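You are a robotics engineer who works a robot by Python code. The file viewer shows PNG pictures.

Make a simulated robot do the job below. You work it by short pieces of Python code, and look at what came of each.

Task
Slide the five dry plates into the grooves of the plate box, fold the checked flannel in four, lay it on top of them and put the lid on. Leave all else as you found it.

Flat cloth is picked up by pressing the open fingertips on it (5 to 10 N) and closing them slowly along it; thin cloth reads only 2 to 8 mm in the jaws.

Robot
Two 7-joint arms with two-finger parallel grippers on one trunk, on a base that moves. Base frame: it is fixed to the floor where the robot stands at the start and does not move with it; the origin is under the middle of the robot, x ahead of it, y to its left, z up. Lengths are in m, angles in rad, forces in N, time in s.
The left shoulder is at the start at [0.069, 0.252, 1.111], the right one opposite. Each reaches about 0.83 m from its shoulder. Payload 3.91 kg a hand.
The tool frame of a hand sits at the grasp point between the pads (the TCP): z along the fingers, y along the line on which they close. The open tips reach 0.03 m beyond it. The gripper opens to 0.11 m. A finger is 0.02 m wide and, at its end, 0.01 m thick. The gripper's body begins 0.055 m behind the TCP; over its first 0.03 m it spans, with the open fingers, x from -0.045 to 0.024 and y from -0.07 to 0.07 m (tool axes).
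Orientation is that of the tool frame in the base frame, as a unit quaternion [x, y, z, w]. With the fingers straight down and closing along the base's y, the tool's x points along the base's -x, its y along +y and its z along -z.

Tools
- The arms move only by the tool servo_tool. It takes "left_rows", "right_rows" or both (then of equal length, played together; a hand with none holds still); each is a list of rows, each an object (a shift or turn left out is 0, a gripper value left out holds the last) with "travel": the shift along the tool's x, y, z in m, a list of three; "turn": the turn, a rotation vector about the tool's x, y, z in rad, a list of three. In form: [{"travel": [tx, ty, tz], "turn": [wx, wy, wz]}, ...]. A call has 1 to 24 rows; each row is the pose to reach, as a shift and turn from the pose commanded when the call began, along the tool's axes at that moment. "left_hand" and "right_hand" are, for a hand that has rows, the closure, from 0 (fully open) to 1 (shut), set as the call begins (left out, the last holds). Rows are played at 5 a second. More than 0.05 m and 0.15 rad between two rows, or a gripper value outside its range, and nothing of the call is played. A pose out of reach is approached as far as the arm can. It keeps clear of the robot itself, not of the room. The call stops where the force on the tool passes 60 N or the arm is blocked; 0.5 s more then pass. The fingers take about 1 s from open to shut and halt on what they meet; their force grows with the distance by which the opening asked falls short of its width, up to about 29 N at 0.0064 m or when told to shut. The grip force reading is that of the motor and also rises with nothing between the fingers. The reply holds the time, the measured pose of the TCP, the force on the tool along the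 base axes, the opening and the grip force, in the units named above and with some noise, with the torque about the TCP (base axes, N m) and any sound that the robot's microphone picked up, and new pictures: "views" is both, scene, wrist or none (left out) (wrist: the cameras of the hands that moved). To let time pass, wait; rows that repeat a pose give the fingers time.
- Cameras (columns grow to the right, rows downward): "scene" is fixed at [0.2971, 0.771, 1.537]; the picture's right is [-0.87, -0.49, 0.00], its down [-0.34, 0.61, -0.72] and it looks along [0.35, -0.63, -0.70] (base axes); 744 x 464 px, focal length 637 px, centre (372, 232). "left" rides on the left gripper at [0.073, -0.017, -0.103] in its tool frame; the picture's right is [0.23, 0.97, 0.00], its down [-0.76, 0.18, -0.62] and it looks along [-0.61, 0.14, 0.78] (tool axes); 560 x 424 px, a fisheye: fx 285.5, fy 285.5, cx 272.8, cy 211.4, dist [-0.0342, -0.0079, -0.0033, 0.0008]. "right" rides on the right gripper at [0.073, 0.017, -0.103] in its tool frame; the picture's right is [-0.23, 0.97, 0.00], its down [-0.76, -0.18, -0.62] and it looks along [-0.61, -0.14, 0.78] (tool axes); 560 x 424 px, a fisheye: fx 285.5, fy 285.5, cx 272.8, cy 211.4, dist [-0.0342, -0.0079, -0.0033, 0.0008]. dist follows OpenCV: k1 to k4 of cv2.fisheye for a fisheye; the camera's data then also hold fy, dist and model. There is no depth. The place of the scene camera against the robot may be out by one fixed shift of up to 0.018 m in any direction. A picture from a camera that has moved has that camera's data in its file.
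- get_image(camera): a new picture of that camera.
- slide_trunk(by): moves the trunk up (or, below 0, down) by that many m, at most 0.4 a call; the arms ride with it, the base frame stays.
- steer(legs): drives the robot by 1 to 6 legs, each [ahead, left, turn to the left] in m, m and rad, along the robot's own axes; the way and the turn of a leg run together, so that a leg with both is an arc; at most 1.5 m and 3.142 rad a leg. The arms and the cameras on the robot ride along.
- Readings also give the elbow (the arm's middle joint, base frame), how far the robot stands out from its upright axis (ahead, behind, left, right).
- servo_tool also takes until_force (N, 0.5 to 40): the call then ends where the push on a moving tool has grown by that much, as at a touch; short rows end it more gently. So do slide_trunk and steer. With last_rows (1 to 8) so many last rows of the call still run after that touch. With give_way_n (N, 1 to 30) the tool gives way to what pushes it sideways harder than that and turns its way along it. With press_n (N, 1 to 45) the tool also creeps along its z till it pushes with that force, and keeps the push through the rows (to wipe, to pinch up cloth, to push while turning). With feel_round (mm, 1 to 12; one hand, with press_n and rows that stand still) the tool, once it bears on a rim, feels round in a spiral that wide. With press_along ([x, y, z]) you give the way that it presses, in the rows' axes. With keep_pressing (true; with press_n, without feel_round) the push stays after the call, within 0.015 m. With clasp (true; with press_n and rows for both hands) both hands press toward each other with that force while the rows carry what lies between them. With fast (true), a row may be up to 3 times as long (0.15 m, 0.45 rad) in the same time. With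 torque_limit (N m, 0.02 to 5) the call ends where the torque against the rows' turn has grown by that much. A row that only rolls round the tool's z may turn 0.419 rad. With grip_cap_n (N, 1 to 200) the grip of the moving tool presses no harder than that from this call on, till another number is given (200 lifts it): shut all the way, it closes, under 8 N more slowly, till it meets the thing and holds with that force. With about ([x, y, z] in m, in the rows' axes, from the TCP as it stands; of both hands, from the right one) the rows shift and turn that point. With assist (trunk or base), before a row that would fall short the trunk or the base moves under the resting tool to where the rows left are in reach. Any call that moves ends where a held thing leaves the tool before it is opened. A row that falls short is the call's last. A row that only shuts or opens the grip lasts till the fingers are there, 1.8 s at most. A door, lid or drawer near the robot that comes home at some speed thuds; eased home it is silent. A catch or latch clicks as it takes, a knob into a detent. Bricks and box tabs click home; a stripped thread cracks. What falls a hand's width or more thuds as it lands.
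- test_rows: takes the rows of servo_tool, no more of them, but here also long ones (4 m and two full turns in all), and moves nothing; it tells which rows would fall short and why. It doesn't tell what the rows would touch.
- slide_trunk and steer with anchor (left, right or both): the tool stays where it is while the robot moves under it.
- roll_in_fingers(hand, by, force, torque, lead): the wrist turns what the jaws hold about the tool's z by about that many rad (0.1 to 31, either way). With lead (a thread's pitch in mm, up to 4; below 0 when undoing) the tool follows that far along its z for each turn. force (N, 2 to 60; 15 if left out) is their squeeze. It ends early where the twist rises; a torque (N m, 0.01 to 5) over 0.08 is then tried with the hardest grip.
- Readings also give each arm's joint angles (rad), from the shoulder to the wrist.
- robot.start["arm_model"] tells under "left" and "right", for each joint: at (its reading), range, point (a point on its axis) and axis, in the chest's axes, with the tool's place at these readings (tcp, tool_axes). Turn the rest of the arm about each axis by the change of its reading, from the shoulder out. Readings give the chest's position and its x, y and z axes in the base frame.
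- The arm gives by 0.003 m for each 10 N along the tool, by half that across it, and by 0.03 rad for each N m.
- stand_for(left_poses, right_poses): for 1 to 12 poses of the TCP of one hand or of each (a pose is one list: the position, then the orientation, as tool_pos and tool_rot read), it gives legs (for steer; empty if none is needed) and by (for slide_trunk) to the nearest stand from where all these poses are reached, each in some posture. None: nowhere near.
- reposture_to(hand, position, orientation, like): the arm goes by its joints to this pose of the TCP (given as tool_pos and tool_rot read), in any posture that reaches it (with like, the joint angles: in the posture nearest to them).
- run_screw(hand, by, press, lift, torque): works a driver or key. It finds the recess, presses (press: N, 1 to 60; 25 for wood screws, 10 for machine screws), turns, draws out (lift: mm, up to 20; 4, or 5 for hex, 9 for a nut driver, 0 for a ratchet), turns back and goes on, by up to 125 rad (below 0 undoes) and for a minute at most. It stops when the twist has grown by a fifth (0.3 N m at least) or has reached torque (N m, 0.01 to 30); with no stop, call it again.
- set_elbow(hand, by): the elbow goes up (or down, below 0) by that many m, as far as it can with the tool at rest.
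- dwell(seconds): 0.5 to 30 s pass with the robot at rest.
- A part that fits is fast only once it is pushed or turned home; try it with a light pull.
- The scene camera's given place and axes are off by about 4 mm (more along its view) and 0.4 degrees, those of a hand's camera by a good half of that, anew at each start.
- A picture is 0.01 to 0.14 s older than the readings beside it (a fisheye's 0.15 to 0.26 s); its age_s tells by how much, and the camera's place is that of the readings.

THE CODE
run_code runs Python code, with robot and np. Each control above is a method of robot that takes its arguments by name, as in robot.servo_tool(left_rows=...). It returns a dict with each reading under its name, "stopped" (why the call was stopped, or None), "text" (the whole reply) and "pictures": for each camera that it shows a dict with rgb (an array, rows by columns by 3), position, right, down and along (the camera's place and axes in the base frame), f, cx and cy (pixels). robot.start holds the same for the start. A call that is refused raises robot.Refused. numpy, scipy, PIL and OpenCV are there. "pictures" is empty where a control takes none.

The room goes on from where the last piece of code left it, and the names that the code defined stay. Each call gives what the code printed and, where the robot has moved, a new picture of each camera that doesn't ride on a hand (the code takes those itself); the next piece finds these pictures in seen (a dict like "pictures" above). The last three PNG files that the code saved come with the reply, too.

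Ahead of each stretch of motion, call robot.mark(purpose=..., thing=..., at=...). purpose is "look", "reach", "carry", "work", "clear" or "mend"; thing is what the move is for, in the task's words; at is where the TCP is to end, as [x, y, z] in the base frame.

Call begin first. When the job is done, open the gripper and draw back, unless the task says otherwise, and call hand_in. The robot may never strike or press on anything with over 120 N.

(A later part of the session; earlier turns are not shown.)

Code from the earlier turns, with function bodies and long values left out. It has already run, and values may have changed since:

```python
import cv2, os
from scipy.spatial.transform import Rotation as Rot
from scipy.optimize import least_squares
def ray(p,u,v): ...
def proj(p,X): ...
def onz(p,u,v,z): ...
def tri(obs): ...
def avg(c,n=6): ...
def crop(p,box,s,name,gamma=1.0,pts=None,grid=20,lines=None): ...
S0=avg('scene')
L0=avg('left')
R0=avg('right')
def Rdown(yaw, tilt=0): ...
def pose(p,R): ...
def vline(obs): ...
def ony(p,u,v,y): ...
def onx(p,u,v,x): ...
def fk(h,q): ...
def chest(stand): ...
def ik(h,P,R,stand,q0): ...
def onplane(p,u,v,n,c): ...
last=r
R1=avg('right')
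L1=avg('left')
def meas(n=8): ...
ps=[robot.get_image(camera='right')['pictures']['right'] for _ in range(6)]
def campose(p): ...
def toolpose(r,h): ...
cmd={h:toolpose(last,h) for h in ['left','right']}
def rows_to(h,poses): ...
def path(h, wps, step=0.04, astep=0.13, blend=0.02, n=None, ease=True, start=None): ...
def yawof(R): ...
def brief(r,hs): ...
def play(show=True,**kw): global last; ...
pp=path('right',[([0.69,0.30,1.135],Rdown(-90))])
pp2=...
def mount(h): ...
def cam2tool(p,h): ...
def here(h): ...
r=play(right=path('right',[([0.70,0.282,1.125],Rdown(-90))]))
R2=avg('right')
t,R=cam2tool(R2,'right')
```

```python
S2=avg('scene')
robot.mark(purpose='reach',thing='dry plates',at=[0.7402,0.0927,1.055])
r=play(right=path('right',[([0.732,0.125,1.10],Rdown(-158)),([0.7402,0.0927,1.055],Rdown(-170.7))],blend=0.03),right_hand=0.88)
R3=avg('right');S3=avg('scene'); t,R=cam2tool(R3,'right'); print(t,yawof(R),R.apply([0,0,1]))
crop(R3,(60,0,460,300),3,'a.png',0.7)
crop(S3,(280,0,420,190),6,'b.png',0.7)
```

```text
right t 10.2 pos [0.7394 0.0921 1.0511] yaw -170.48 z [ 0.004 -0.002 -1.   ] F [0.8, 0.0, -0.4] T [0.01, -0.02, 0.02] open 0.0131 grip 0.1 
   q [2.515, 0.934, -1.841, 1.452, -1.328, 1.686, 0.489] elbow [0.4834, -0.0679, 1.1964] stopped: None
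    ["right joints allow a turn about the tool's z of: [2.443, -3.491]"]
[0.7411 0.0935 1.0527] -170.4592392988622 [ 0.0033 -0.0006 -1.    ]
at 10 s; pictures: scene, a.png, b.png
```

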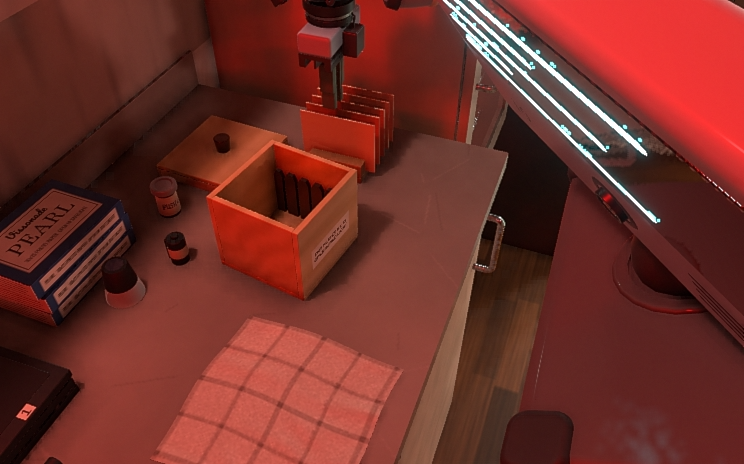

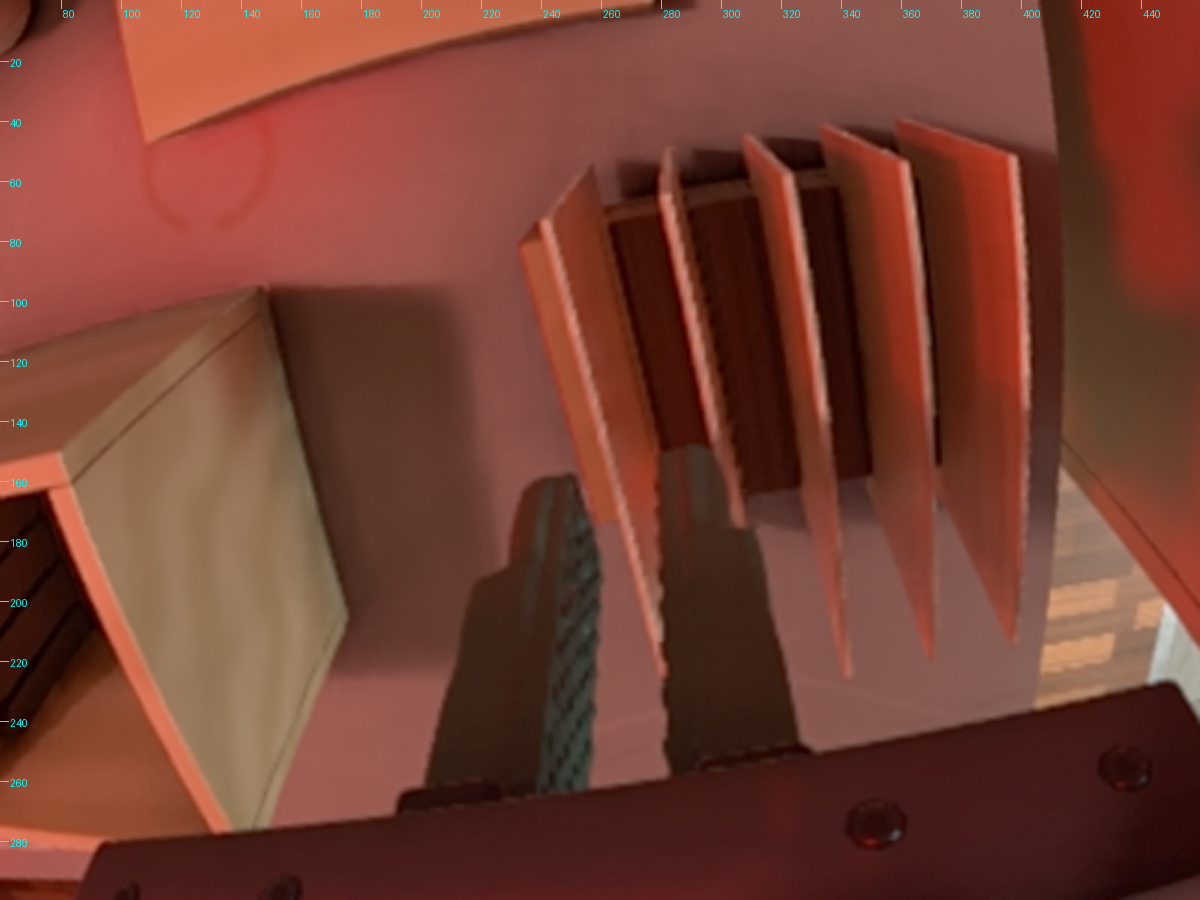

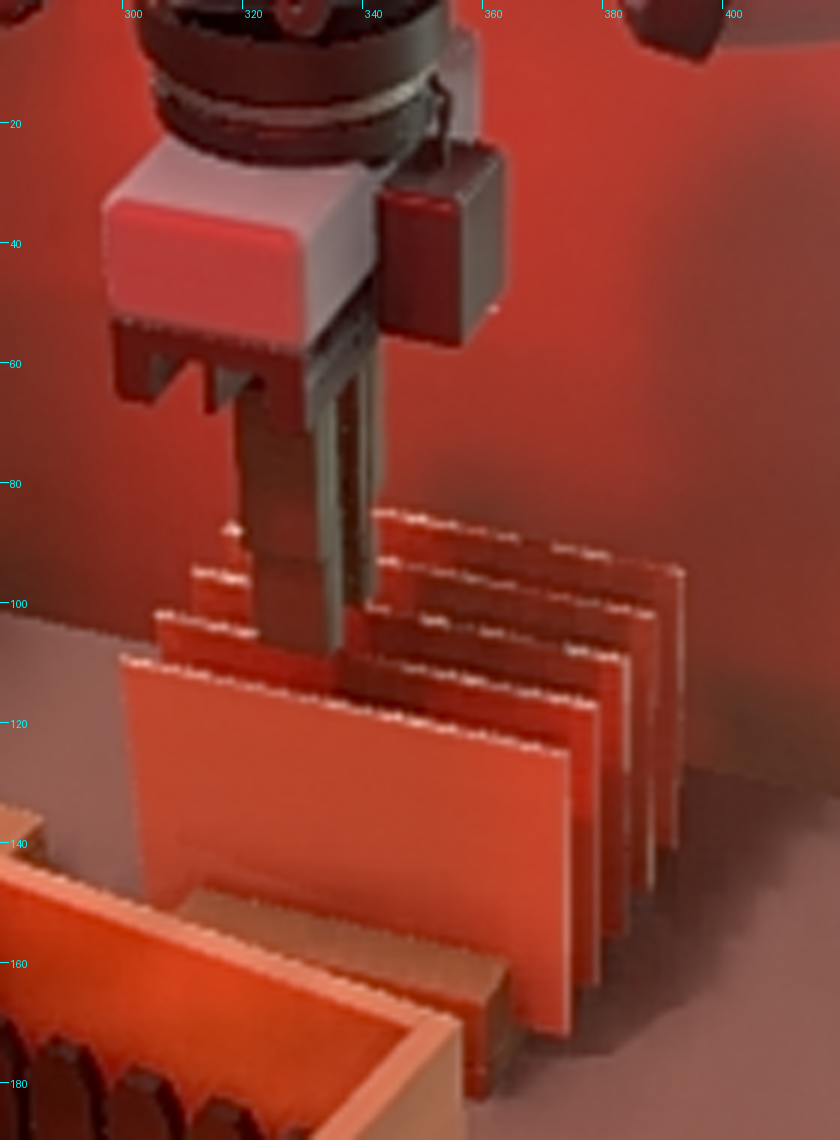

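```python
from scipy.ndimage import map_coordinates, gaussian_filter
def corr(p,c,h=None):
    q=dict(p); pos,C=campose(p)
    if h:
        t,R=cam2tool(p,h); q['position']=pos+R.apply(c[:3]); C2=(R*Rot.from_rotvec(c[3:])*R.inv()).as_matrix()@C
    else:
        q['position']=pos+c[:3]; C2=Rot.from_rotvec(c[3:]).as_matrix()@C
    q['right'],q['down'],q['along']=C2.T; return q
def boxpt(b,x,y,z):
    c,s=np.cos(b[2]),np.sin(b[2]); return np.array([b[0]+c*x-s*y,b[1]+s*x+c*y,z])
def boxedge(b,nm):
    hx,hy,wx,wy,zt_,zb=b[3:9]; k=nm[0]; sg={'+':1,'-':-1}
    if k in 'oib':
        X,Y=(hx-wx,hy-wy) if k=='i' else (hx,hy); z=zb if k=='b' else zt_; s=sg[nm[2]]
        if nm[1]=='x': return boxpt(b,s*X,-Y,z),boxpt(b,s*X,Y,z)
        return boxpt(b,-X,s*Y,z),boxpt(b,X,s*Y,z)
    if k=='v': return boxpt(b,sg[nm[1]]*hx,sg[nm[2]]*hy,zb),boxpt(b,sg[nm[1]]*hx,sg[nm[2]]*hy,zt_)
def find_edge(p,A,B,s0=0.08,s1=0.92,n=14,w=2.5,thr=3,ridge=False):
    if '_g' not in p: p['_g']=np.stack([gaussian_filter(p['rgb'][...,k].astype(float),0.5) for k in range(3)],-1)
    out=[]; offs=np.arange(-w,w+.01,0.125)
    for s in np.linspace(s0,s1,n):
        u=proj(p,A+(B-A)*s); t=proj(p,A+(B-A)*(s+.01))-u; t/=np.linalg.norm(t); nn=np.array([-t[1],t[0]])
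        if not(3<u[0]<p['rgb'].shape[1]-4 and 3<u[1]<p['rgb'].shape[0]-4): continue
        def prof(o):
            pts=u[None,None]+o[:,None,None]*nn+np.arange(-2,2.1,1)[None,:,None]*t
            return np.stack([map_coordinates(p['_g'][...,k],[pts[...,1],pts[...,0]],order=1,mode='nearest').mean(1) for k in range(3)],1)
        if ridge: g=(2*prof(offs)-prof(offs+1.8)-prof(offs-1.8))[:,1:].sum(1)/2
        else: g=np.linalg.norm(prof(offs+.6)-prof(offs-.6),axis=1)
        i=np.argmax(g)
        if g[i]<thr or i in(0,len(g)-1): continue
        j0=i
        while j0>0 and g[j0-1]>0.75*g[i]: j0-=1
        j1=i
        while j1<len(g)-1 and g[j1+1]>0.75*g[i]: j1+=1
        ww=g[j0:j1+1]-0.75*g[i]; out.append(u+nn*(ww@offs[j0:j1+1])/ww.sum())
    return np.array(out).reshape(-1,2)
def rays(p,uv):
    uv=np.atleast_2d(uv); x=(uv[:,0]-p['cx'])/p['f']; y=(uv[:,1]-p['cy'])/p['f']
    if p.get('model')=='fisheye':
        td=np.hypot(x,y);k=p['dist'];t=td.copy()
        for _ in range(12): t=td/(1+k[0]*t**2+k[1]*t**4+k[2]*t**6+k[3]*t**8)
        s=np.sin(t)/np.maximum(td,1e-9); d=np.stack([x*s,y*s,np.cos(t)],1)
    else: d=np.stack([x,y,np.ones_like(x)],1); d/=np.linalg.norm(d,axis=1)[:,None]
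    return d@campose(p)[1].T
def edge_res(p,A,B,uv):
    n=np.cross(A-p['position'],B-p['position']); n/=np.linalg.norm(n); return rays(p,uv)@n*p['f']
b0=np.array([0.7012,0.282,0.0,0.068,0.068,0.007,0.007,1.02,0.898])
ALL=['ox+','ox-','oy+','oy-','ix+','ix-','iy+','iy-','bx+','bx-','by+','by-','v++','v+-','v-+','v--']
def seg(p,A,B): return [tuple(x) for x in proj(p,A+np.linspace(0,1,12)[:,None]*(B-A))]
crop(R2,(150,20,400,230),5,'a.png',0.7,lines=[seg(R2,*boxedge(b0,e)) for e in ALL[:8]])
crop(R3,(0,60,220,310),5,'b.png',0.7,lines=[seg(R3,*boxedge(b0,e)) for e in ALL])
crop(R3,(220,20,420,240),6,'c.png',0.7)
```

```text
at 10 s; pictures: a.png, b.png, c.png
```

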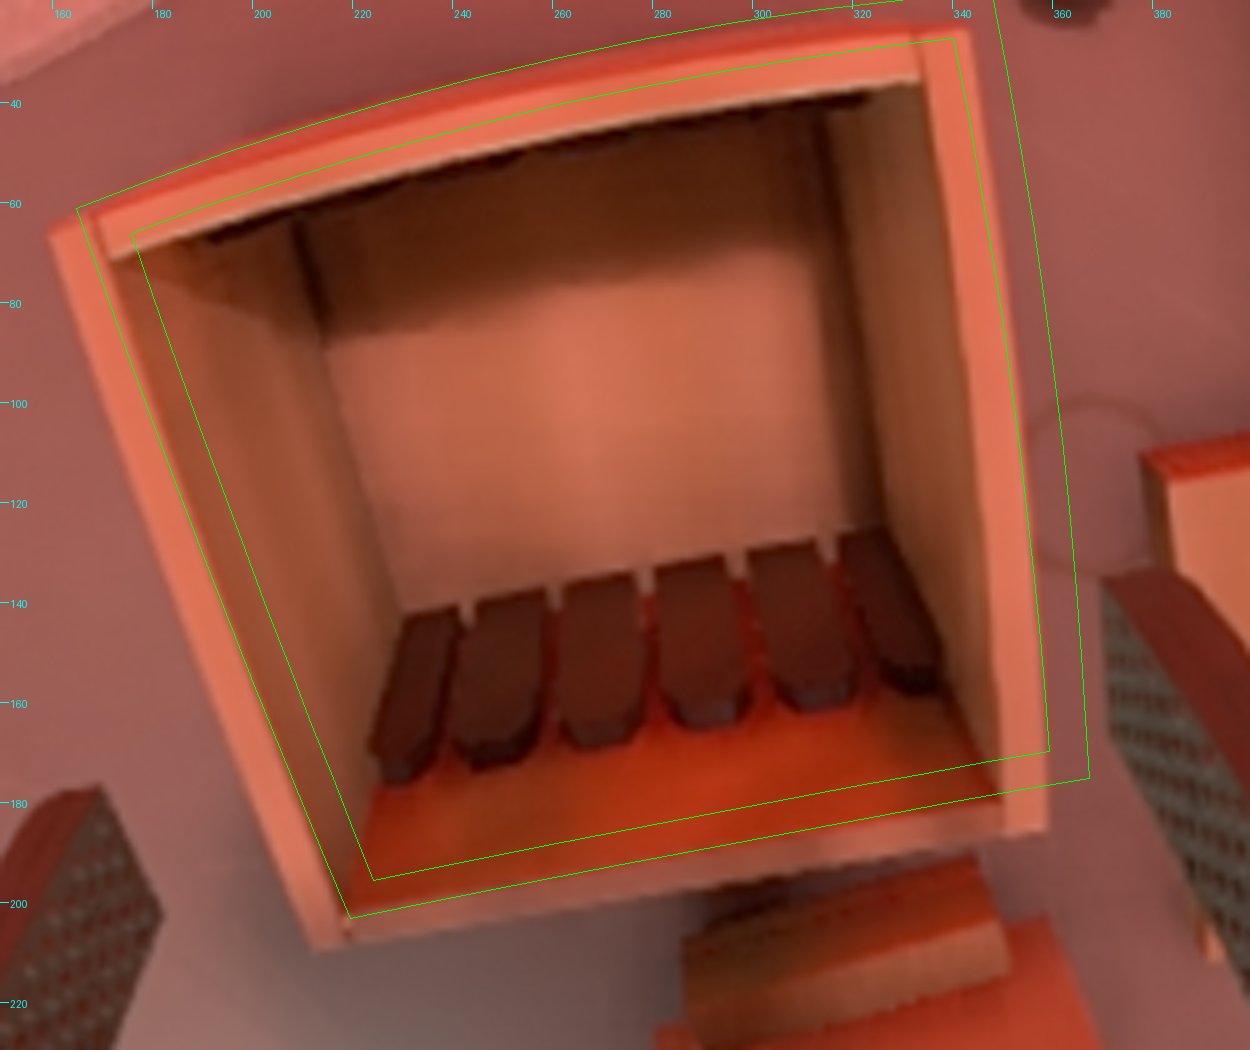

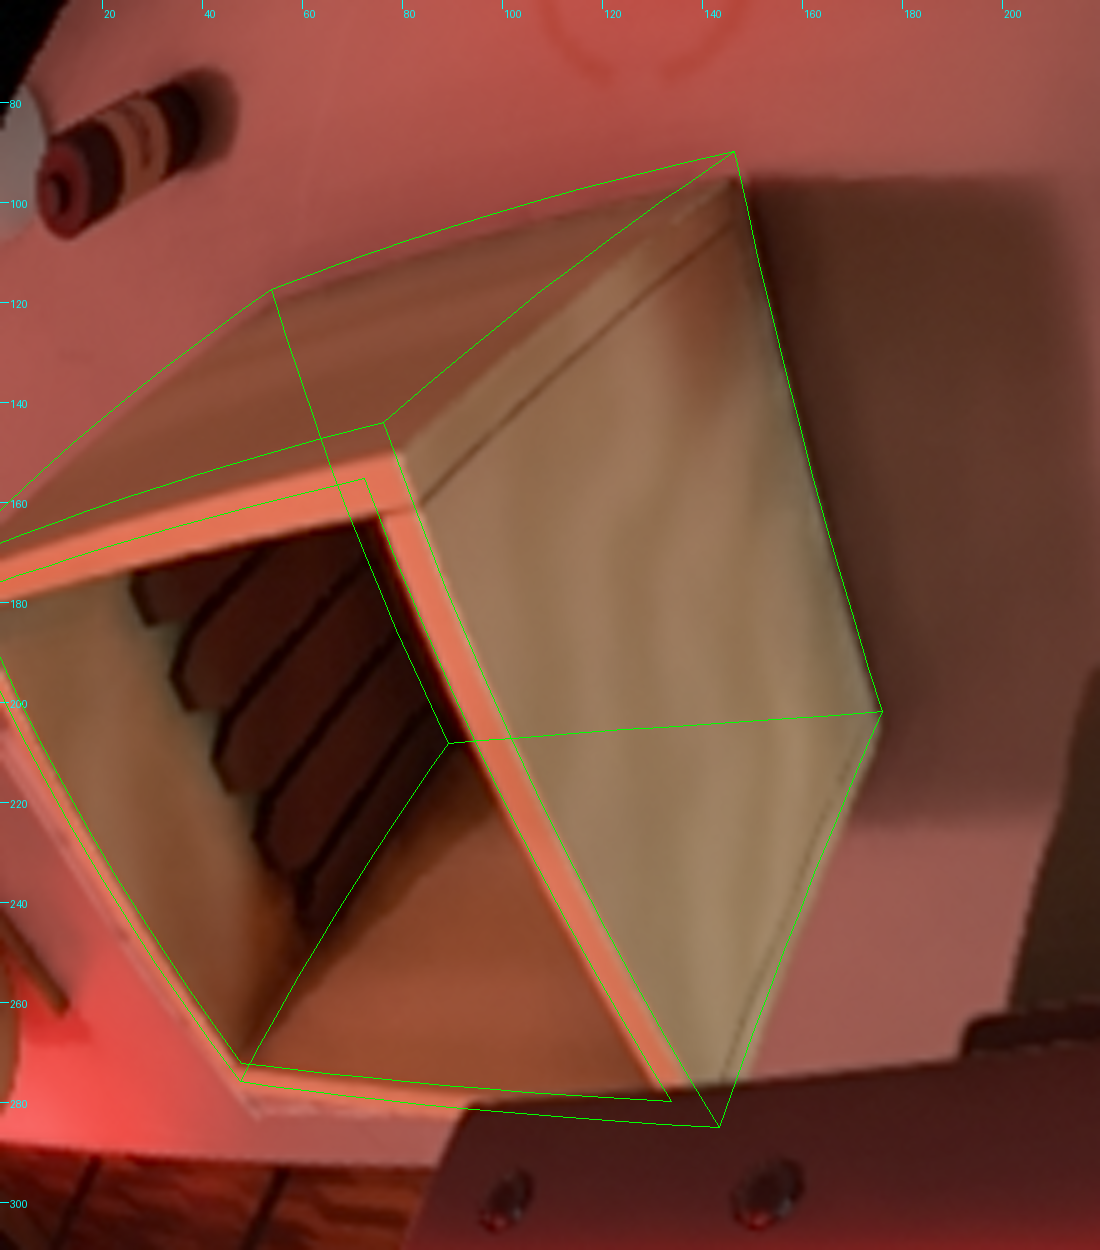

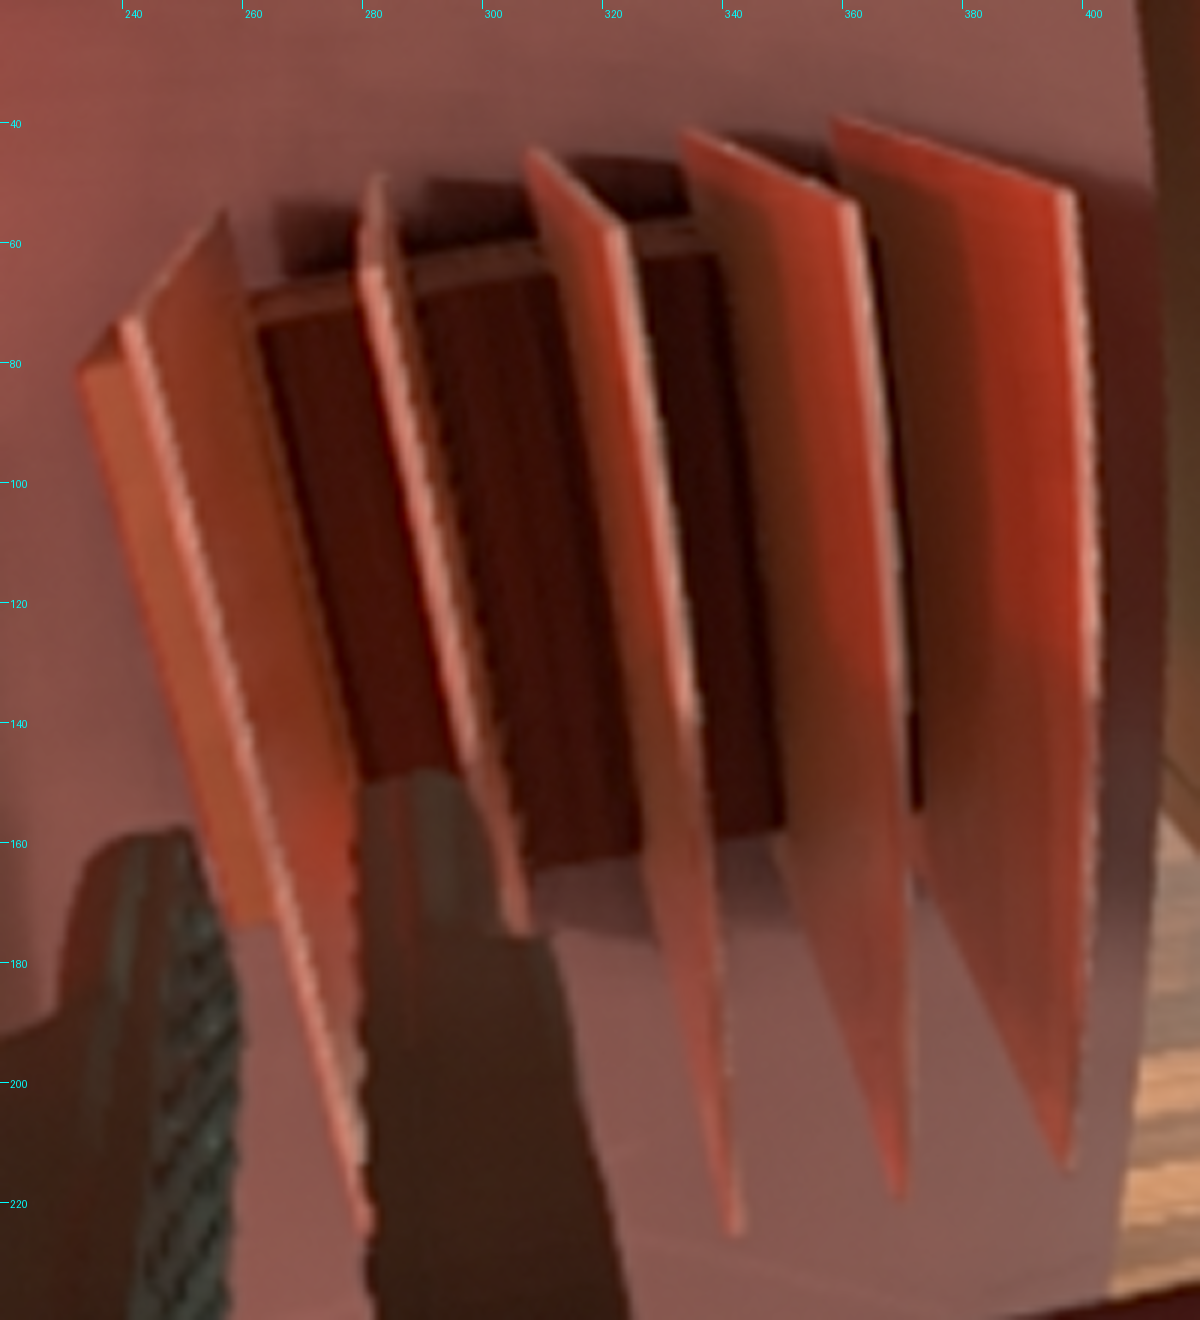

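```python
def shift(a,b,box):
    x0,y0,x1,y1=box; A=a['rgb'][y0:y1,x0:x1].astype(np.float32).mean(2);B=b['rgb'][y0:y1,x0:x1].astype(np.float32).mean(2)
    W=np.eye(2,3,dtype=np.float32); cv2.findTransformECC(A,B,W,cv2.MOTION_TRANSLATION); return W[:,2]
R3b=avg('right'); print(shift(R3,R3b,(230,30,410,150)),R3b['position']-R3['position'])
r=robot.dwell(seconds=0.5); brief(r,['right']); print(r['robot x, y, heading'])
R3c=avg('right'); print(shift(R3,R3c,(230,30,410,150)),R3c['position']-R3['position'],R3c['along']-R3['along'])
t,R=cam2tool(R3c,'right'); print(t,yawof(R),R.apply([0,0,1]))
```

```text
[0.0001 0.0004] [0. 0. 0.]
right t 10.7 pos [0.7411 0.092  1.051 ] yaw -170.48 z [ 0.004 -0.002 -1.   ] F [0.0, -0.1, 0.3] T [-0.02, -0.02, 0.01] open 0.0131 grip 0.0 
   q [2.517, 0.932, -1.84, 1.452, -1.328, 1.686, 0.489] elbow [0.48, -0.068, 1.1978] stopped: None
[0.1342, 0.385, 0.157]
[-3.577   0.6094] [0.0005 0.0001 0.0005] [-0.0005 -0.0018  0.0003]
[0.7416 0.0934 1.0532] -170.37564075331736 [ 0.0027 -0.0017 -1.    ]
at 11 s; pictures: scene
```

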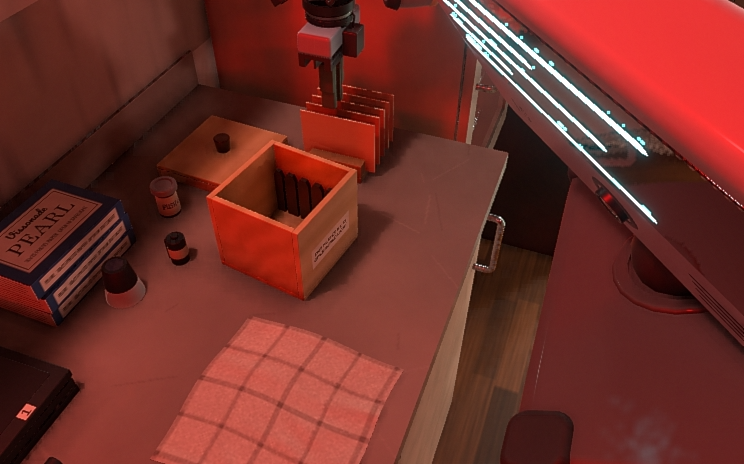

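```python
R3=R3c
crop(R3,(225,30,405,90),8,'a.png',0.7,grid=10)
crop(R3,(225,140,405,240),8,'b.png',0.7,grid=10)
crop(R3,(0,60,220,310),5,'c.png',0.7,lines=[seg(R3,*boxedge(b0,e)) for e in ALL])
```

```text
at 11 s; pictures: a.png, b.png, c.png
```

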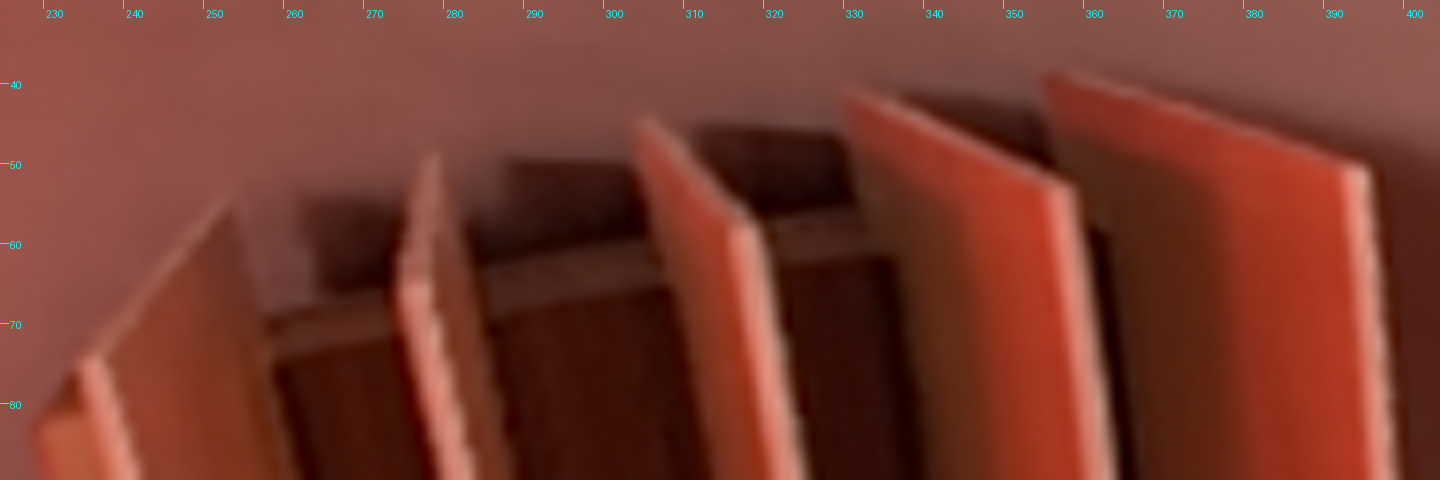

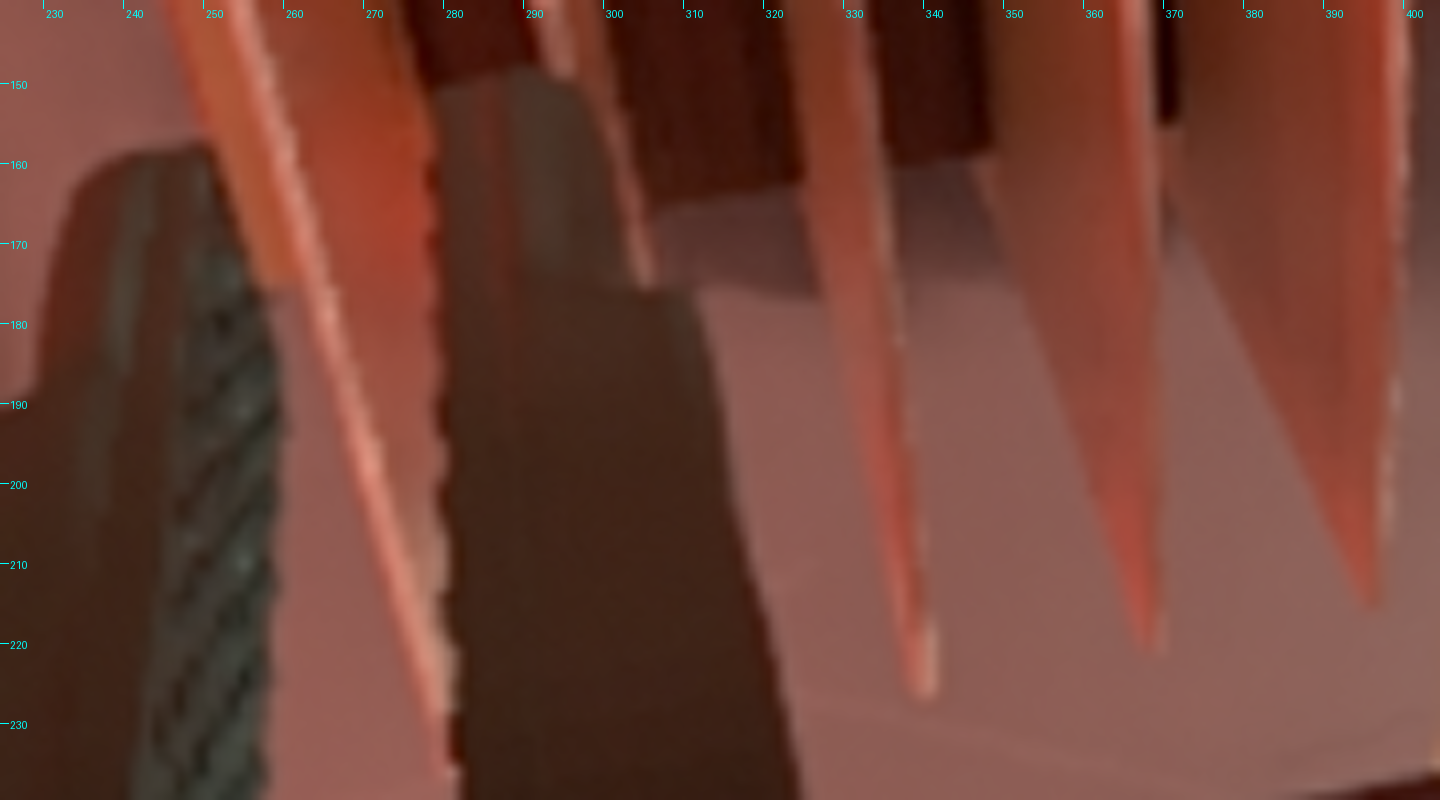

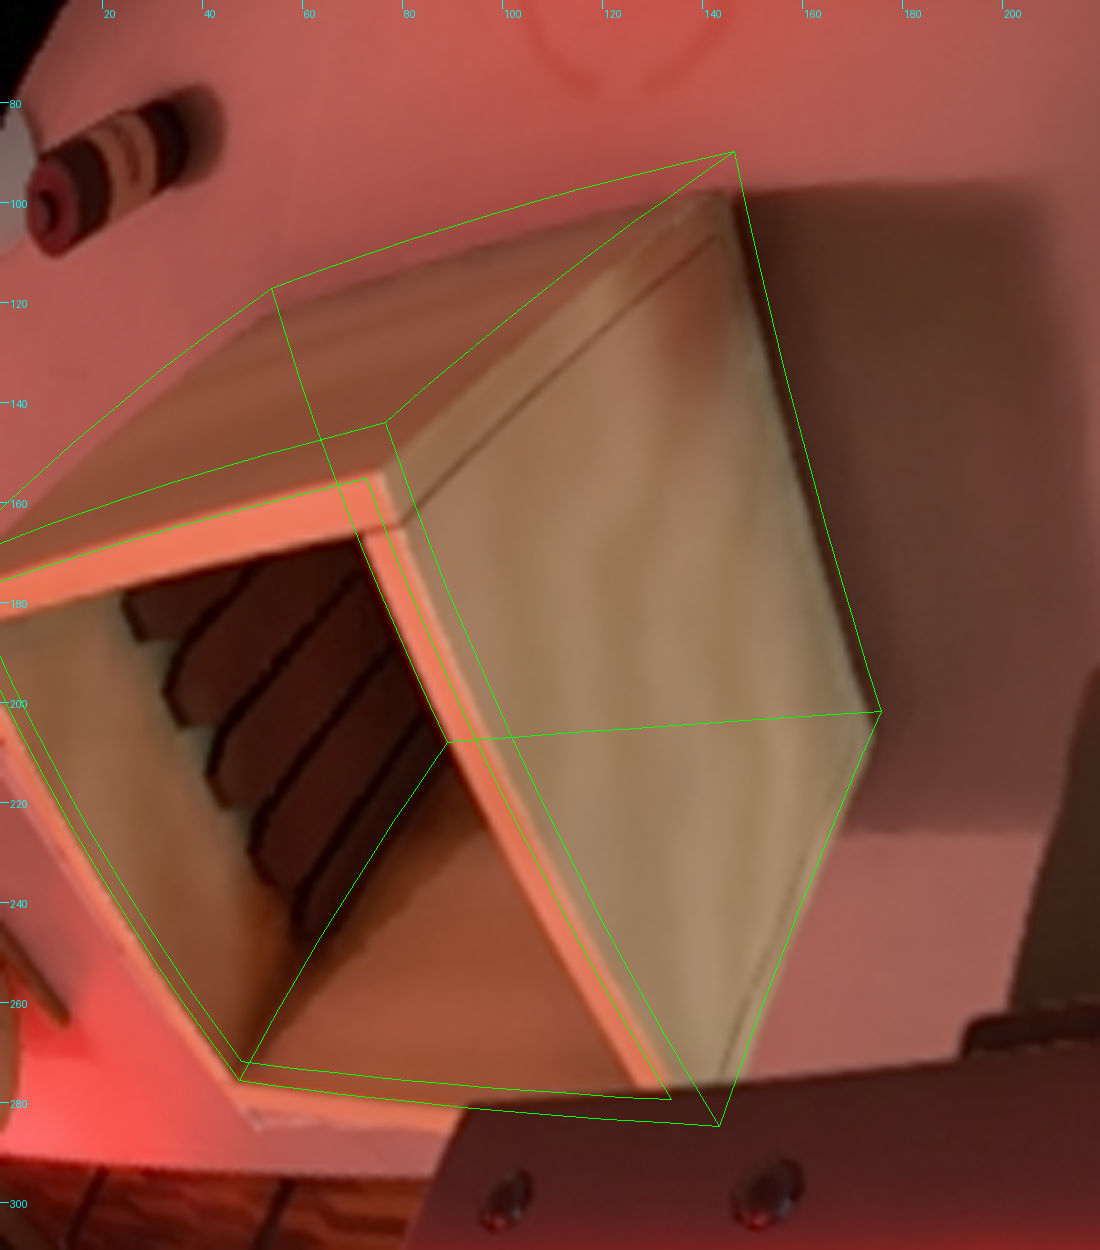

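```python
# params
names=['bx','by','byaw','hx','hy','wx','wy','bzt','bzb','px','py','pyaw','pitch','pzt','pw','ph','tipz']+['u%d'%i for i in range(5)]+['n%d'%i for i in range(5)]+['l%d'%i for i in range(5)]
x0=np.r_[b0,0.7471,0.049,np.radians(9.3),0.022,0.995,0.12,0.09,0.03,np.zeros(15),np.zeros(12)]
sig=np.r_[np.full(14,0.05),0.0003,0.0003,0.001,np.full(5,0.001),np.full(5,0.0005),np.full(5,0.02),[0.0025]*3,[0.004]*3,[0.008]*3,[0.007]*3]
def platept(x,i,sx,top):
    c,s=np.cos(x[11]),np.sin(x[11]); u=x[17+i]+sx*x[14]/2; n=(2-i)*x[12]+x[22+i]+(x[27+i]*x[15] if top else 0)
    return np.array([x[9]+c*u-s*n,x[10]+s*u+c*n,x[13]-(0 if top else x[15])])
def bc(x,k,sx,sy):
    b=x[:9]; X,Y=(b[3]-b[5],b[4]-b[6]) if k=='i' else (b[3],b[4]); return boxpt(b,sx*X,sy*Y,b[8] if k=='b' else b[7])
views=dict(S0=(S0,None),R0=(R0,'right'),R3=(R3,'right'),R2=(R2,'right'),R1=(R1,'right'))
vsig=dict(R0=(0.001,0.002),R3=(0.0005,0.0015),R2=(0.01,0.03),R1=(0.004,0.008))
PT=[]
for i,uv in enumerate([(236,74),(276.2,64.5),(317.3,57.3),(357.3,52.6),(394,50.2)]): PT.append(('R3',('p',i,1,1),uv))
for i,uv in enumerate([(253.5,54),(278.8,48.7),(305,44.2),(330.7,40.7),(355.5,38.5)]): PT.append(('R3',('p',i,1,0),uv))
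for i,uv in [(0,(280.5,237)),(2,(340.2,227.2)),(3,(368.5,221.3)),(4,(396,215.7))]: PT.append(('R3',('p',i,-1,1),uv))
for i,(a_,b_) in enumerate([((299.7,109.2),(374.5,125)),((305.3,101.9),(379.5,117)),((311.6,94.6),(384.6,109.3)),((316.7,87.5),(389,102)),((322.6,80.8),(393.8,94.8))]):
    PT+= [('S0',('p',i,1,1),a_),('S0',('p',i,-1,1),b_)]
for i,uv in enumerate([(374.3,172),(379,164),(383.5,155.5),(388,148),(392,141)]): PT.append(('S0',('p',i,-1,0),uv))
for i,uv in enumerate([(342.5,221.5),(328,225.5),(314,230),(300,234),(286.5,238.5)]): PT.append(('R0',('p',i,-1,0),uv))
for v,L in dict(R3=[('o',1,-1,(76.3,153.5)),('i',1,-1,(72,166)),('b',1,-1,(144,97.5)),('b',-1,-1,(174.3,206)),('o',-1,1,(51,285.5))],
  R2=[('o',-1,1,(159.3,66.5)),('o',1,1,(343.5,25.5)),('o',1,-1,(359,185.5)),('o',-1,-1,(212.3,209.7)),('i',-1,1,(171.5,71.5)),('i',1,1,(333.7,35)),('i',1,-1,(349.7,180)),('i',-1,-1,(219,202))],
  S0=[('o',-1,1,(297.5,233.5)),('o',1,1,(206,196.5)),('o',1,-1,(272,139.3)),('o',-1,-1,(356.5,169.7)),('b',-1,1,(303.5,300)),('b',1,1,(222,263)),('b',-1,-1,(357.5,237.5))],
  R0=[('o',-1,1,(529,214.5)),('o',1,1,(502,276)),('b',-1,1,(487,168))],
  R1=[('o',-1,1,(134,187)),('o',-1,-1,(43.5,197)),('b',-1,1,(169,132.5))]).items():
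    for k,sx,sy,uv in L: PT.append((v,('b',k,sx,sy),uv))
FING=[(0.01,-0.00655,(250,157.3)),(0.01,0.00655,(278,151)),(-0.01,-0.00655,(259,185)),(0.01,0.0549,(370.3,135)),(0.01,-0.0549,(169.5,176.5)),(-0.01,0.0549,(371,166.5)),(-0.01,-0.0549,(182,202.5))]
EDG=[]
def toolcam(c,h='right'):
    t,M=mount(h); q=dict(R0 if h=='right' else L0); q['position']=t+c[:3]; q['right'],q['down'],q['along']=(Rot.from_rotvec(c[3:]).as_matrix()@M).T; return q
def getviews(x):
    out={};k=44
    for v,(p,h) in views.items():
        out[v]=corr(p,x[38:44]) if h is None else corr(p,x[32:38]+x[k:k+6],h)
        if h: k+=6
    return out
def resid(x,sig_,x0_):
    V=getviews(x); res=[(x-x0_)/sig_]
    for v,d,uv in PT:
        X=platept(x,*d[1:]) if d[0]=='p' else bc(x,*d[1:]); res.append((proj(V[v],X)-uv)/0.6)
    tc=toolcam(x[32:38])
    for fx,fy,uv in FING: res.append((proj(tc,np.array([fx,fy,x[16]]))-uv)/1.5)
    for v,e,uv in EDG: res.append(edge_res(V[v],*boxedge(x[:9],e),uv)/0.7)
    return np.concatenate(res)
def solve(xi=None):
    hv=[v for v in views if views[v][1]]
    x0_=np.r_[x0,np.zeros(6*len(hv))]; s_=np.r_[sig,np.concatenate([[vsig[v][0]]*3+[vsig[v][1]]*3 for v in hv])]
    if xi is None: xi=x0_
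    xi=np.r_[xi,np.zeros(len(x0_)-len(xi))]
    s=least_squares(resid,xi,args=(s_,x0_),loss='soft_l1',x_scale=s_); sd=np.sqrt(np.diag(np.linalg.inv(s.jac.T@s.jac)))
    print(' '.join('%s=%.4f(%.1f)'%(n,a,1000*b) for n,a,b in zip(names,s.x,sd))); print('hand',s.x[32:38],sd[32:38],'\nscene',s.x[38:44]); print(dict(zip(hv,s.x[44:].reshape(-1,6)))); print('cost',s.cost,len(s.fun)); return s.x
X=solve()
V=getviews(X)
for v,d,uv in PT:
    e=proj(V[v],platept(X,*d[1:]) if d[0]=='p' else bc(X,*d[1:]))-uv
    if np.abs(e).max()>0.9: print(v,d,e)
for fx,fy,uv in FING: print(proj(toolcam(X[32:38]),np.array([fx,fy,X[16]]))-uv)
```

```text
bx=0.6971(1.1) by=0.2811(1.0) byaw=0.0011(5.6) hx=0.0673(0.3) hy=0.0683(0.4) wx=0.0082(0.3) wy=0.0071(0.4) bzt=1.0205(1.5) bzb=0.8999(1.8) px=0.7386(0.8) py=0.0515(0.8) pyaw=0.1576(4.6) pitch=0.0218(0.2) pzt=1.0011(1.5) pw=0.1200(0.3) ph=0.0900(0.3) tipz=0.0298(1.0) u0=-0.0002(0.5) u1=-0.0000(0.5) u2=-0.0001(0.5) u3=0.0001(0.5) u4=0.0002(0.5) n0=-0.0000(0.4) n1=0.0001(0.4) n2=-0.0000(0.4) n3=-0.0001(0.4) n4=0.0000(0.4) l0=0.0414(6.5) l1=0.0375(6.0) l2=0.0348(5.9) l3=0.0328(6.0) l4=0.0291(6.4)
hand [ 0.0004  0.0022  0.0019 -0.001   0.0014 -0.0042] [0.0007 0.0008 0.0014 0.0027 0.0023 0.0039] 
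scene [ 0.0004  0.0017  0.0003 -0.0034  0.0048 -0.0038]
{'R0': array([ 0.    ,  0.0007,  0.0002, -0.0001,  0.0005, -0.0014]), 'R3': array([ 0.    ,  0.0001, -0.    , -0.0003,  0.0002,  0.0004]), 'R2': array([ 0.0039, -0.0014,  0.002 ,  0.0033, -0.0036, -0.0232]), 'R1': array([ 0.0048, -0.0024, -0.0008, -0.0006, -0.0066, -0.0041])}
cost 46.70618922027444 202
R3 ('b', 'b', 1, -1) [ 0.7223 -0.9928]
R3 ('b', 'o', -1, 1) [-4.1017 -5.9393]
S0 ('b', 'b', -1, -1) [-0.2811 -1.4432]
R0 ('b', 'b', -1, 1) [ 0.9722 -0.252 ]
R1 ('b', 'o', -1, 1) [-1.0815 -1.0321]
R1 ('b', 'b', -1, 1) [1.2959 0.372 ]
[ 1.3684 -1.3415]
[-1.7703 -0.2341]
[1.9033 2.3155]
[-2.0148 -0.4173]
[-0.4188 -0.8207]
[-0.765   0.9695]
[0.507  0.8858]
at 11 s; pictures: none, as the robot has not moved
```

```python
PT=[t for t in PT if not(t[0]=='R3' and t[1]==('b','o',-1,1))]
vis=dict(S0=['ox+','ox-','oy+','oy-','ix+','ix-','iy-','by+','bx-','v++','v-+','v--'],
 R2=['ox+','ox-','oy+','oy-','ix+','ix-','iy+','iy-'],R3=['ox+','ix+','iy-','oy-','by-','bx+','v+-'],R0=['oy+','v-+'])
def redo_edges(x):
    global EDG
    V=getviews(x); EDG=[]
    for v,es in vis.items():
        for e in es:
            uv=find_edge(V[v],*boxedge(x[:9],e),w=2.0,n=10,s1=0.85)
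            if len(uv): EDG.append((v,e,uv))
for _ in range(2):
    redo_edges(X); X=solve(X)
V=getviews(X)
for v,e,uv in EDG: r_=edge_res(V[v],*boxedge(X[:9],e),uv); print(v,e,len(uv),'%.2f %.2f'%(r_.mean(),r_.std()),end=' | ')
b=X[:9]
def tobox(P,b=None):
    b=X[:9] if b is None else b
    c,s=np.cos(b[2]),np.sin(b[2]); d=P[:2]-b[:2]; return np.array([c*d[0]+s*d[1],-s*d[0]+c*d[1],P[2]])
p=V['R2']
print('\nfloor',[onplane(p,*uv,np.array([np.cos(b[2]),np.sin(b[2]),0]),c_) for uv,c_ in [((215,89),b[0]*np.cos(b[2])+b[1]*np.sin(b[2])-(b[3]-b[5])),((321,72),b[0]*np.cos(b[2])+b[1]*np.sin(b[2])+(b[3]-b[5]))]])
for z in [0.906,0.908]:
  print('grooves',[tobox(onz(p,*uv,z))[:2] for uv in [(242.8,140.3),(260.3,136.5),(278.5,133.2),(296.7,129.8),(315,126.8)]],'back',[tobox(onz(p,*uv,z))[:2] for uv in [(279,138),(297.3,135)]])
tc=toolcam(X[32:38])
for xx in [0.01,0.012]:
  print('finger',[onx(tc,*uv,xx) for uv in [(250,157.3),(234,163),(229.5,188),(218,192),(203,260),(278,151),(297,150.5),(303,175.5),(311,175.5),(326,247)]])
crop(V['R2'],(210,115,350,190),9,'a.png',0.5,grid=10)
crop(R3,(180,140,340,280),7,'b.png',0.5,grid=10)
```

```text
bx=0.6971(1.0) by=0.2814(0.9) byaw=-0.0007(4.1) hx=0.0675(0.2) hy=0.0688(0.2) wx=0.0077(0.1) wy=0.0074(0.2) bzt=1.0211(1.5) bzb=0.9008(1.6) px=0.7385(0.8) py=0.0515(0.8) pyaw=0.1584(4.4) pitch=0.0218(0.2) pzt=1.0012(1.5) pw=0.1200(0.3) ph=0.0899(0.3) tipz=0.0298(1.0) u0=-0.0002(0.5) u1=-0.0000(0.5) u2=-0.0001(0.5) u3=0.0001(0.5) u4=0.0002(0.5) n0=-0.0000(0.4) n1=0.0001(0.4) n2=-0.0000(0.4) n3=-0.0001(0.4) n4=0.0000(0.4) l0=0.0409(6.5) l1=0.0369(5.9) l2=0.0345(5.7) l3=0.0325(5.8) l4=0.0289(6.3)
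hand [ 0.0006  0.0023  0.002  -0.0005  0.0001 -0.0043] [0.0006 0.0007 0.0014 0.0023 0.0018 0.0038] 
scene [ 0.0011  0.0006  0.0023 -0.0019  0.0065 -0.0034]
{'R0': array([ 0.0001,  0.0007,  0.0003, -0.0003,  0.0008, -0.0009]), 'R3': array([ 0.    ,  0.0001, -0.    , -0.0002, -0.0001,  0.0001]), 'R2': array([ 0.0042, -0.0018,  0.0004,  0.0005, -0.0013, -0.022 ]), 'R1': array([ 0.0052, -0.0013, -0.0015,  0.    , -0.0074, -0.0029])}
cost 44.317861942207344 483
bx=0.6970(1.0) by=0.2814(0.9) byaw=-0.0006(4.1) hx=0.0675(0.2) hy=0.0689(0.2) wx=0.0077(0.1) wy=0.0074(0.2) bzt=1.0211(1.5) bzb=0.9008(1.6) px=0.7385(0.8) py=0.0515(0.8) pyaw=0.1585(4.4) pitch=0.0218(0.2) pzt=1.0012(1.5) pw=0.1200(0.3) ph=0.0899(0.3) tipz=0.0298(1.0) u0=-0.0002(0.5) u1=-0.0000(0.5) u2=-0.0001(0.5) u3=0.0001(0.5) u4=0.0002(0.5) n0=-0.0000(0.4) n1=0.0001(0.4) n2=-0.0000(0.4) n3=-0.0001(0.4) n4=0.0000(0.4) l0=0.0409(6.5) l1=0.0368(5.9) l2=0.0345(5.7) l3=0.0325(5.8) l4=0.0289(6.3)
hand [ 0.0006  0.0023  0.002  -0.0004  0.     -0.0042] [0.0006 0.0007 0.0014 0.0023 0.0018 0.0038] 
scene [ 0.0009  0.0008  0.0023 -0.002   0.0065 -0.0034]
{'R0': array([ 0.    ,  0.0008,  0.0003, -0.0003,  0.0007, -0.0008]), 'R3': array([ 0.    ,  0.0002, -0.0001, -0.0002, -0.0001,  0.0001]), 'R2': array([ 0.0042, -0.0019,  0.0004,  0.0002, -0.0013, -0.0221]), 'R1': array([ 0.0053, -0.0013, -0.0015, -0.    , -0.0073, -0.0029])}
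cost 45.92773853508913 484
S0 ox+ 10 0.05 0.08 | S0 ox- 10 -0.16 0.12 | S0 oy+ 10 -0.12 0.05 | S0 oy- 10 0.04 0.09 | S0 ix+ 10 0.05 0.04 | S0 ix- 10 0.01 0.07 | S0 iy- 10 0.01 0.04 | S0 by+ 10 0.03 0.07 | S0 bx- 10 0.10 0.03 | S0 v++ 10 -0.08 0.07 | S0 v-+ 10 -0.08 0.11 | S0 v-- 10 0.06 0.19 | R2 ox+ 10 -0.05 0.10 | R2 ox- 10 -0.02 0.08 | R2 oy+ 10 0.04 0.13 | R2 oy- 10 -0.05 0.10 | R2 ix+ 10 0.17 0.21 | R2 ix- 10 -0.17 0.04 | R2 iy+ 10 0.04 0.08 | R2 iy- 10 0.12 0.19 | R3 ox+ 8 -0.06 0.10 | R3 ix+ 9 -0.08 0.04 | R3 iy- 10 -0.20 0.18 | R3 oy- 9 0.17 0.09 | R3 by- 10 0.04 0.09 | R3 bx+ 10 0.06 0.11 | R3 v+- 9 0.11 0.44 | R0 oy+ 10 -0.06 0.09 | R0 v-+ 9 -0.17 0.55 | 
floor [array([0.6373, 0.2977, 0.9061]), array([0.7568, 0.295 , 0.9162])]
grooves [array([-0.0448, -0.0554]), array([-0.0228, -0.0551]), array([-0.0004, -0.0553]), array([ 0.0219, -0.055 ]), array([ 0.0443, -0.055 ])] back [array([-0.001 , -0.0617]), array([ 0.0215, -0.062 ])]
grooves [array([-0.0444, -0.0546]), array([-0.0225, -0.0542]), array([-0.0003, -0.0544]), array([ 0.0219, -0.0542]), array([ 0.0441, -0.0542])] back [array([-0.0009, -0.0608]), array([ 0.0215, -0.0611])]
finger [array([ 0.01  , -0.0072,  0.0286]), array([ 0.01  , -0.0155,  0.0261]), array([ 0.01  , -0.0148,  0.0029]), array([ 0.01  , -0.0201,  0.0016]), array([ 0.01  , -0.0193, -0.0386]), array([0.01  , 0.0075, 0.0291]), array([0.01  , 0.017 , 0.0256]), array([0.01  , 0.0178, 0.0014]), array([0.01  , 0.0211, 0.0003]), array([ 0.01  ,  0.0214, -0.0412])]
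finger [array([ 0.012 , -0.0063,  0.0245]), array([ 0.012 , -0.0144,  0.0221]), array([ 0.012 , -0.0138, -0.0003]), array([ 0.012 , -0.0188, -0.0016]), array([ 0.012 , -0.0181, -0.0406]), array([0.012 , 0.0079, 0.025 ]), array([0.012 , 0.0171, 0.0216]), array([ 0.012 ,  0.0179, -0.0018]), array([ 0.012 ,  0.0211, -0.0029]), array([ 0.012 ,  0.0213, -0.0431])]
at 11 s; pictures: a.png, b.png
```

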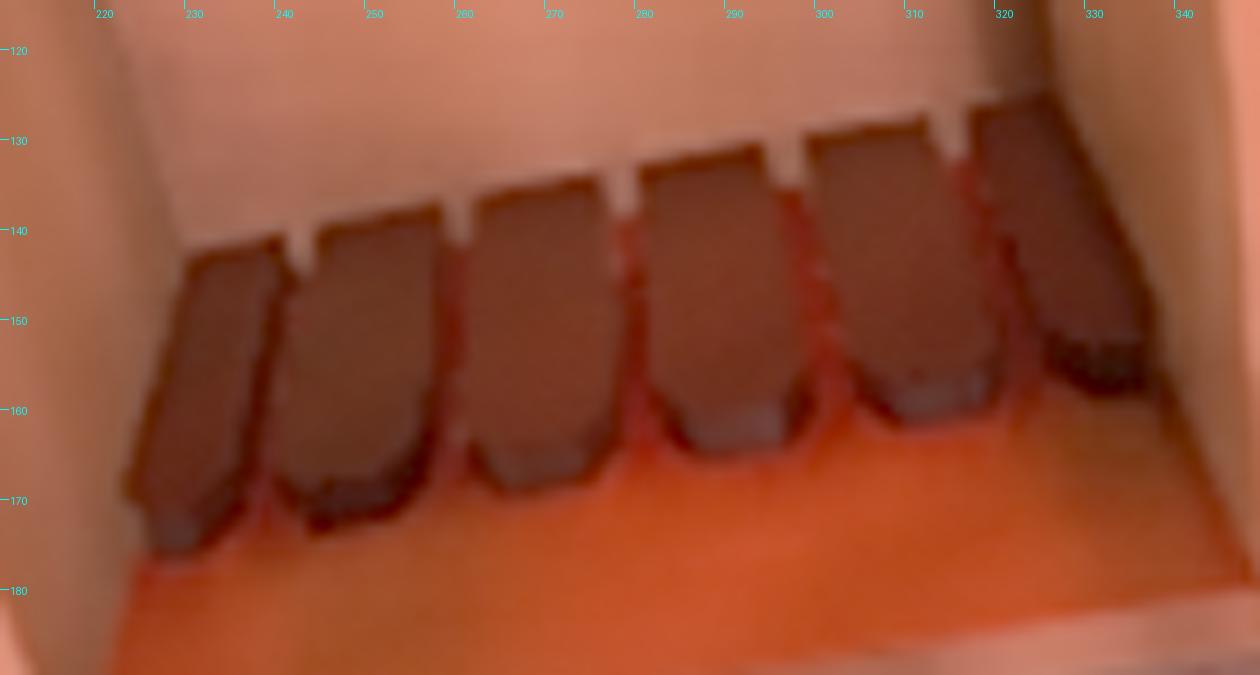

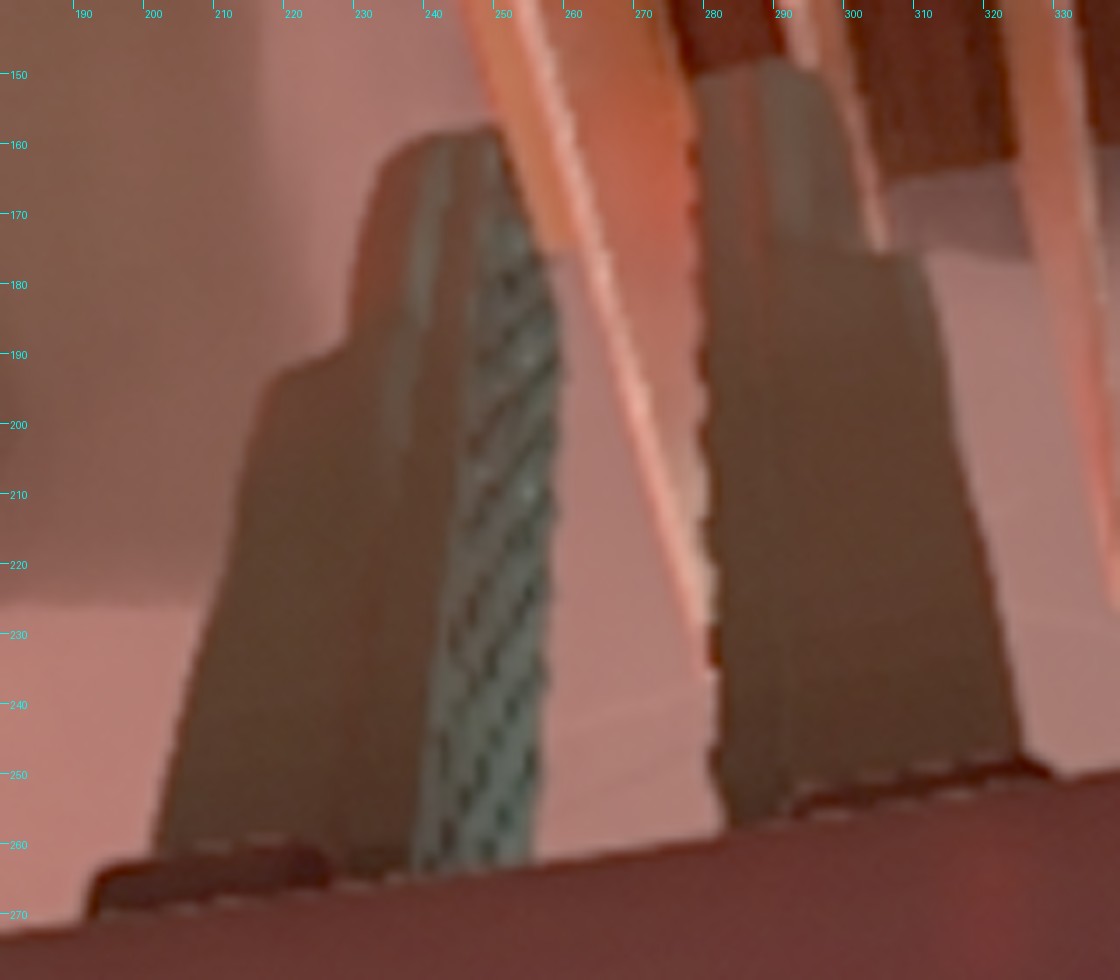

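```python
HC=X[32:38].copy(); SC=X[38:44].copy()
pyaw=X[11]; pn=np.array([-np.sin(pyaw),np.cos(pyaw),0]); pu=np.array([np.cos(pyaw),np.sin(pyaw),0])
Rrack=Rdown(np.degrees(pyaw)-180)
def gpos(i,n,overlap):
    P=platept(X,i,0,0)+pn*n; P[2]=X[13]-overlap+0.03; return P
print([platept(X,i,0,1) for i in range(5)])
cmd['right']=here('right')
g=gpos(0,0.0028,0.012)
robot.mark(purpose='reach',thing='dry plates',at=list(map(float,g)))
r=play(right=path('right',[(g+[0,0,0.02],Rrack),(g,Rrack)],step=0.015,blend=0.005),right_hand=0.895,until_force=4)
print(g)
```

```text
[array([0.7309, 0.0981, 1.0012]), array([0.7345, 0.0764, 1.0012]), array([0.738 , 0.0545, 1.0012]), array([0.7416, 0.0328, 1.0012]), array([0.7452, 0.011 , 1.0012])]
right t 12.6 pos [0.7297 0.097  1.0203] yaw -171.28 z [ 0.002  0.002 -1.   ] F [-0.1, -0.1, 0.0] T [-0.01, -0.01, 0.02] open 0.0116 grip 0.0 
   q [2.471, 0.972, -1.847, 1.543, -1.353, 1.628, 0.55] elbow [0.476, -0.0809, 1.1855] stopped: None
    ["right joints allow a turn about the tool's z of: [2.443, -3.491]"]
[0.7311 0.0972 1.0192]
at 13 s; pictures: scene
```

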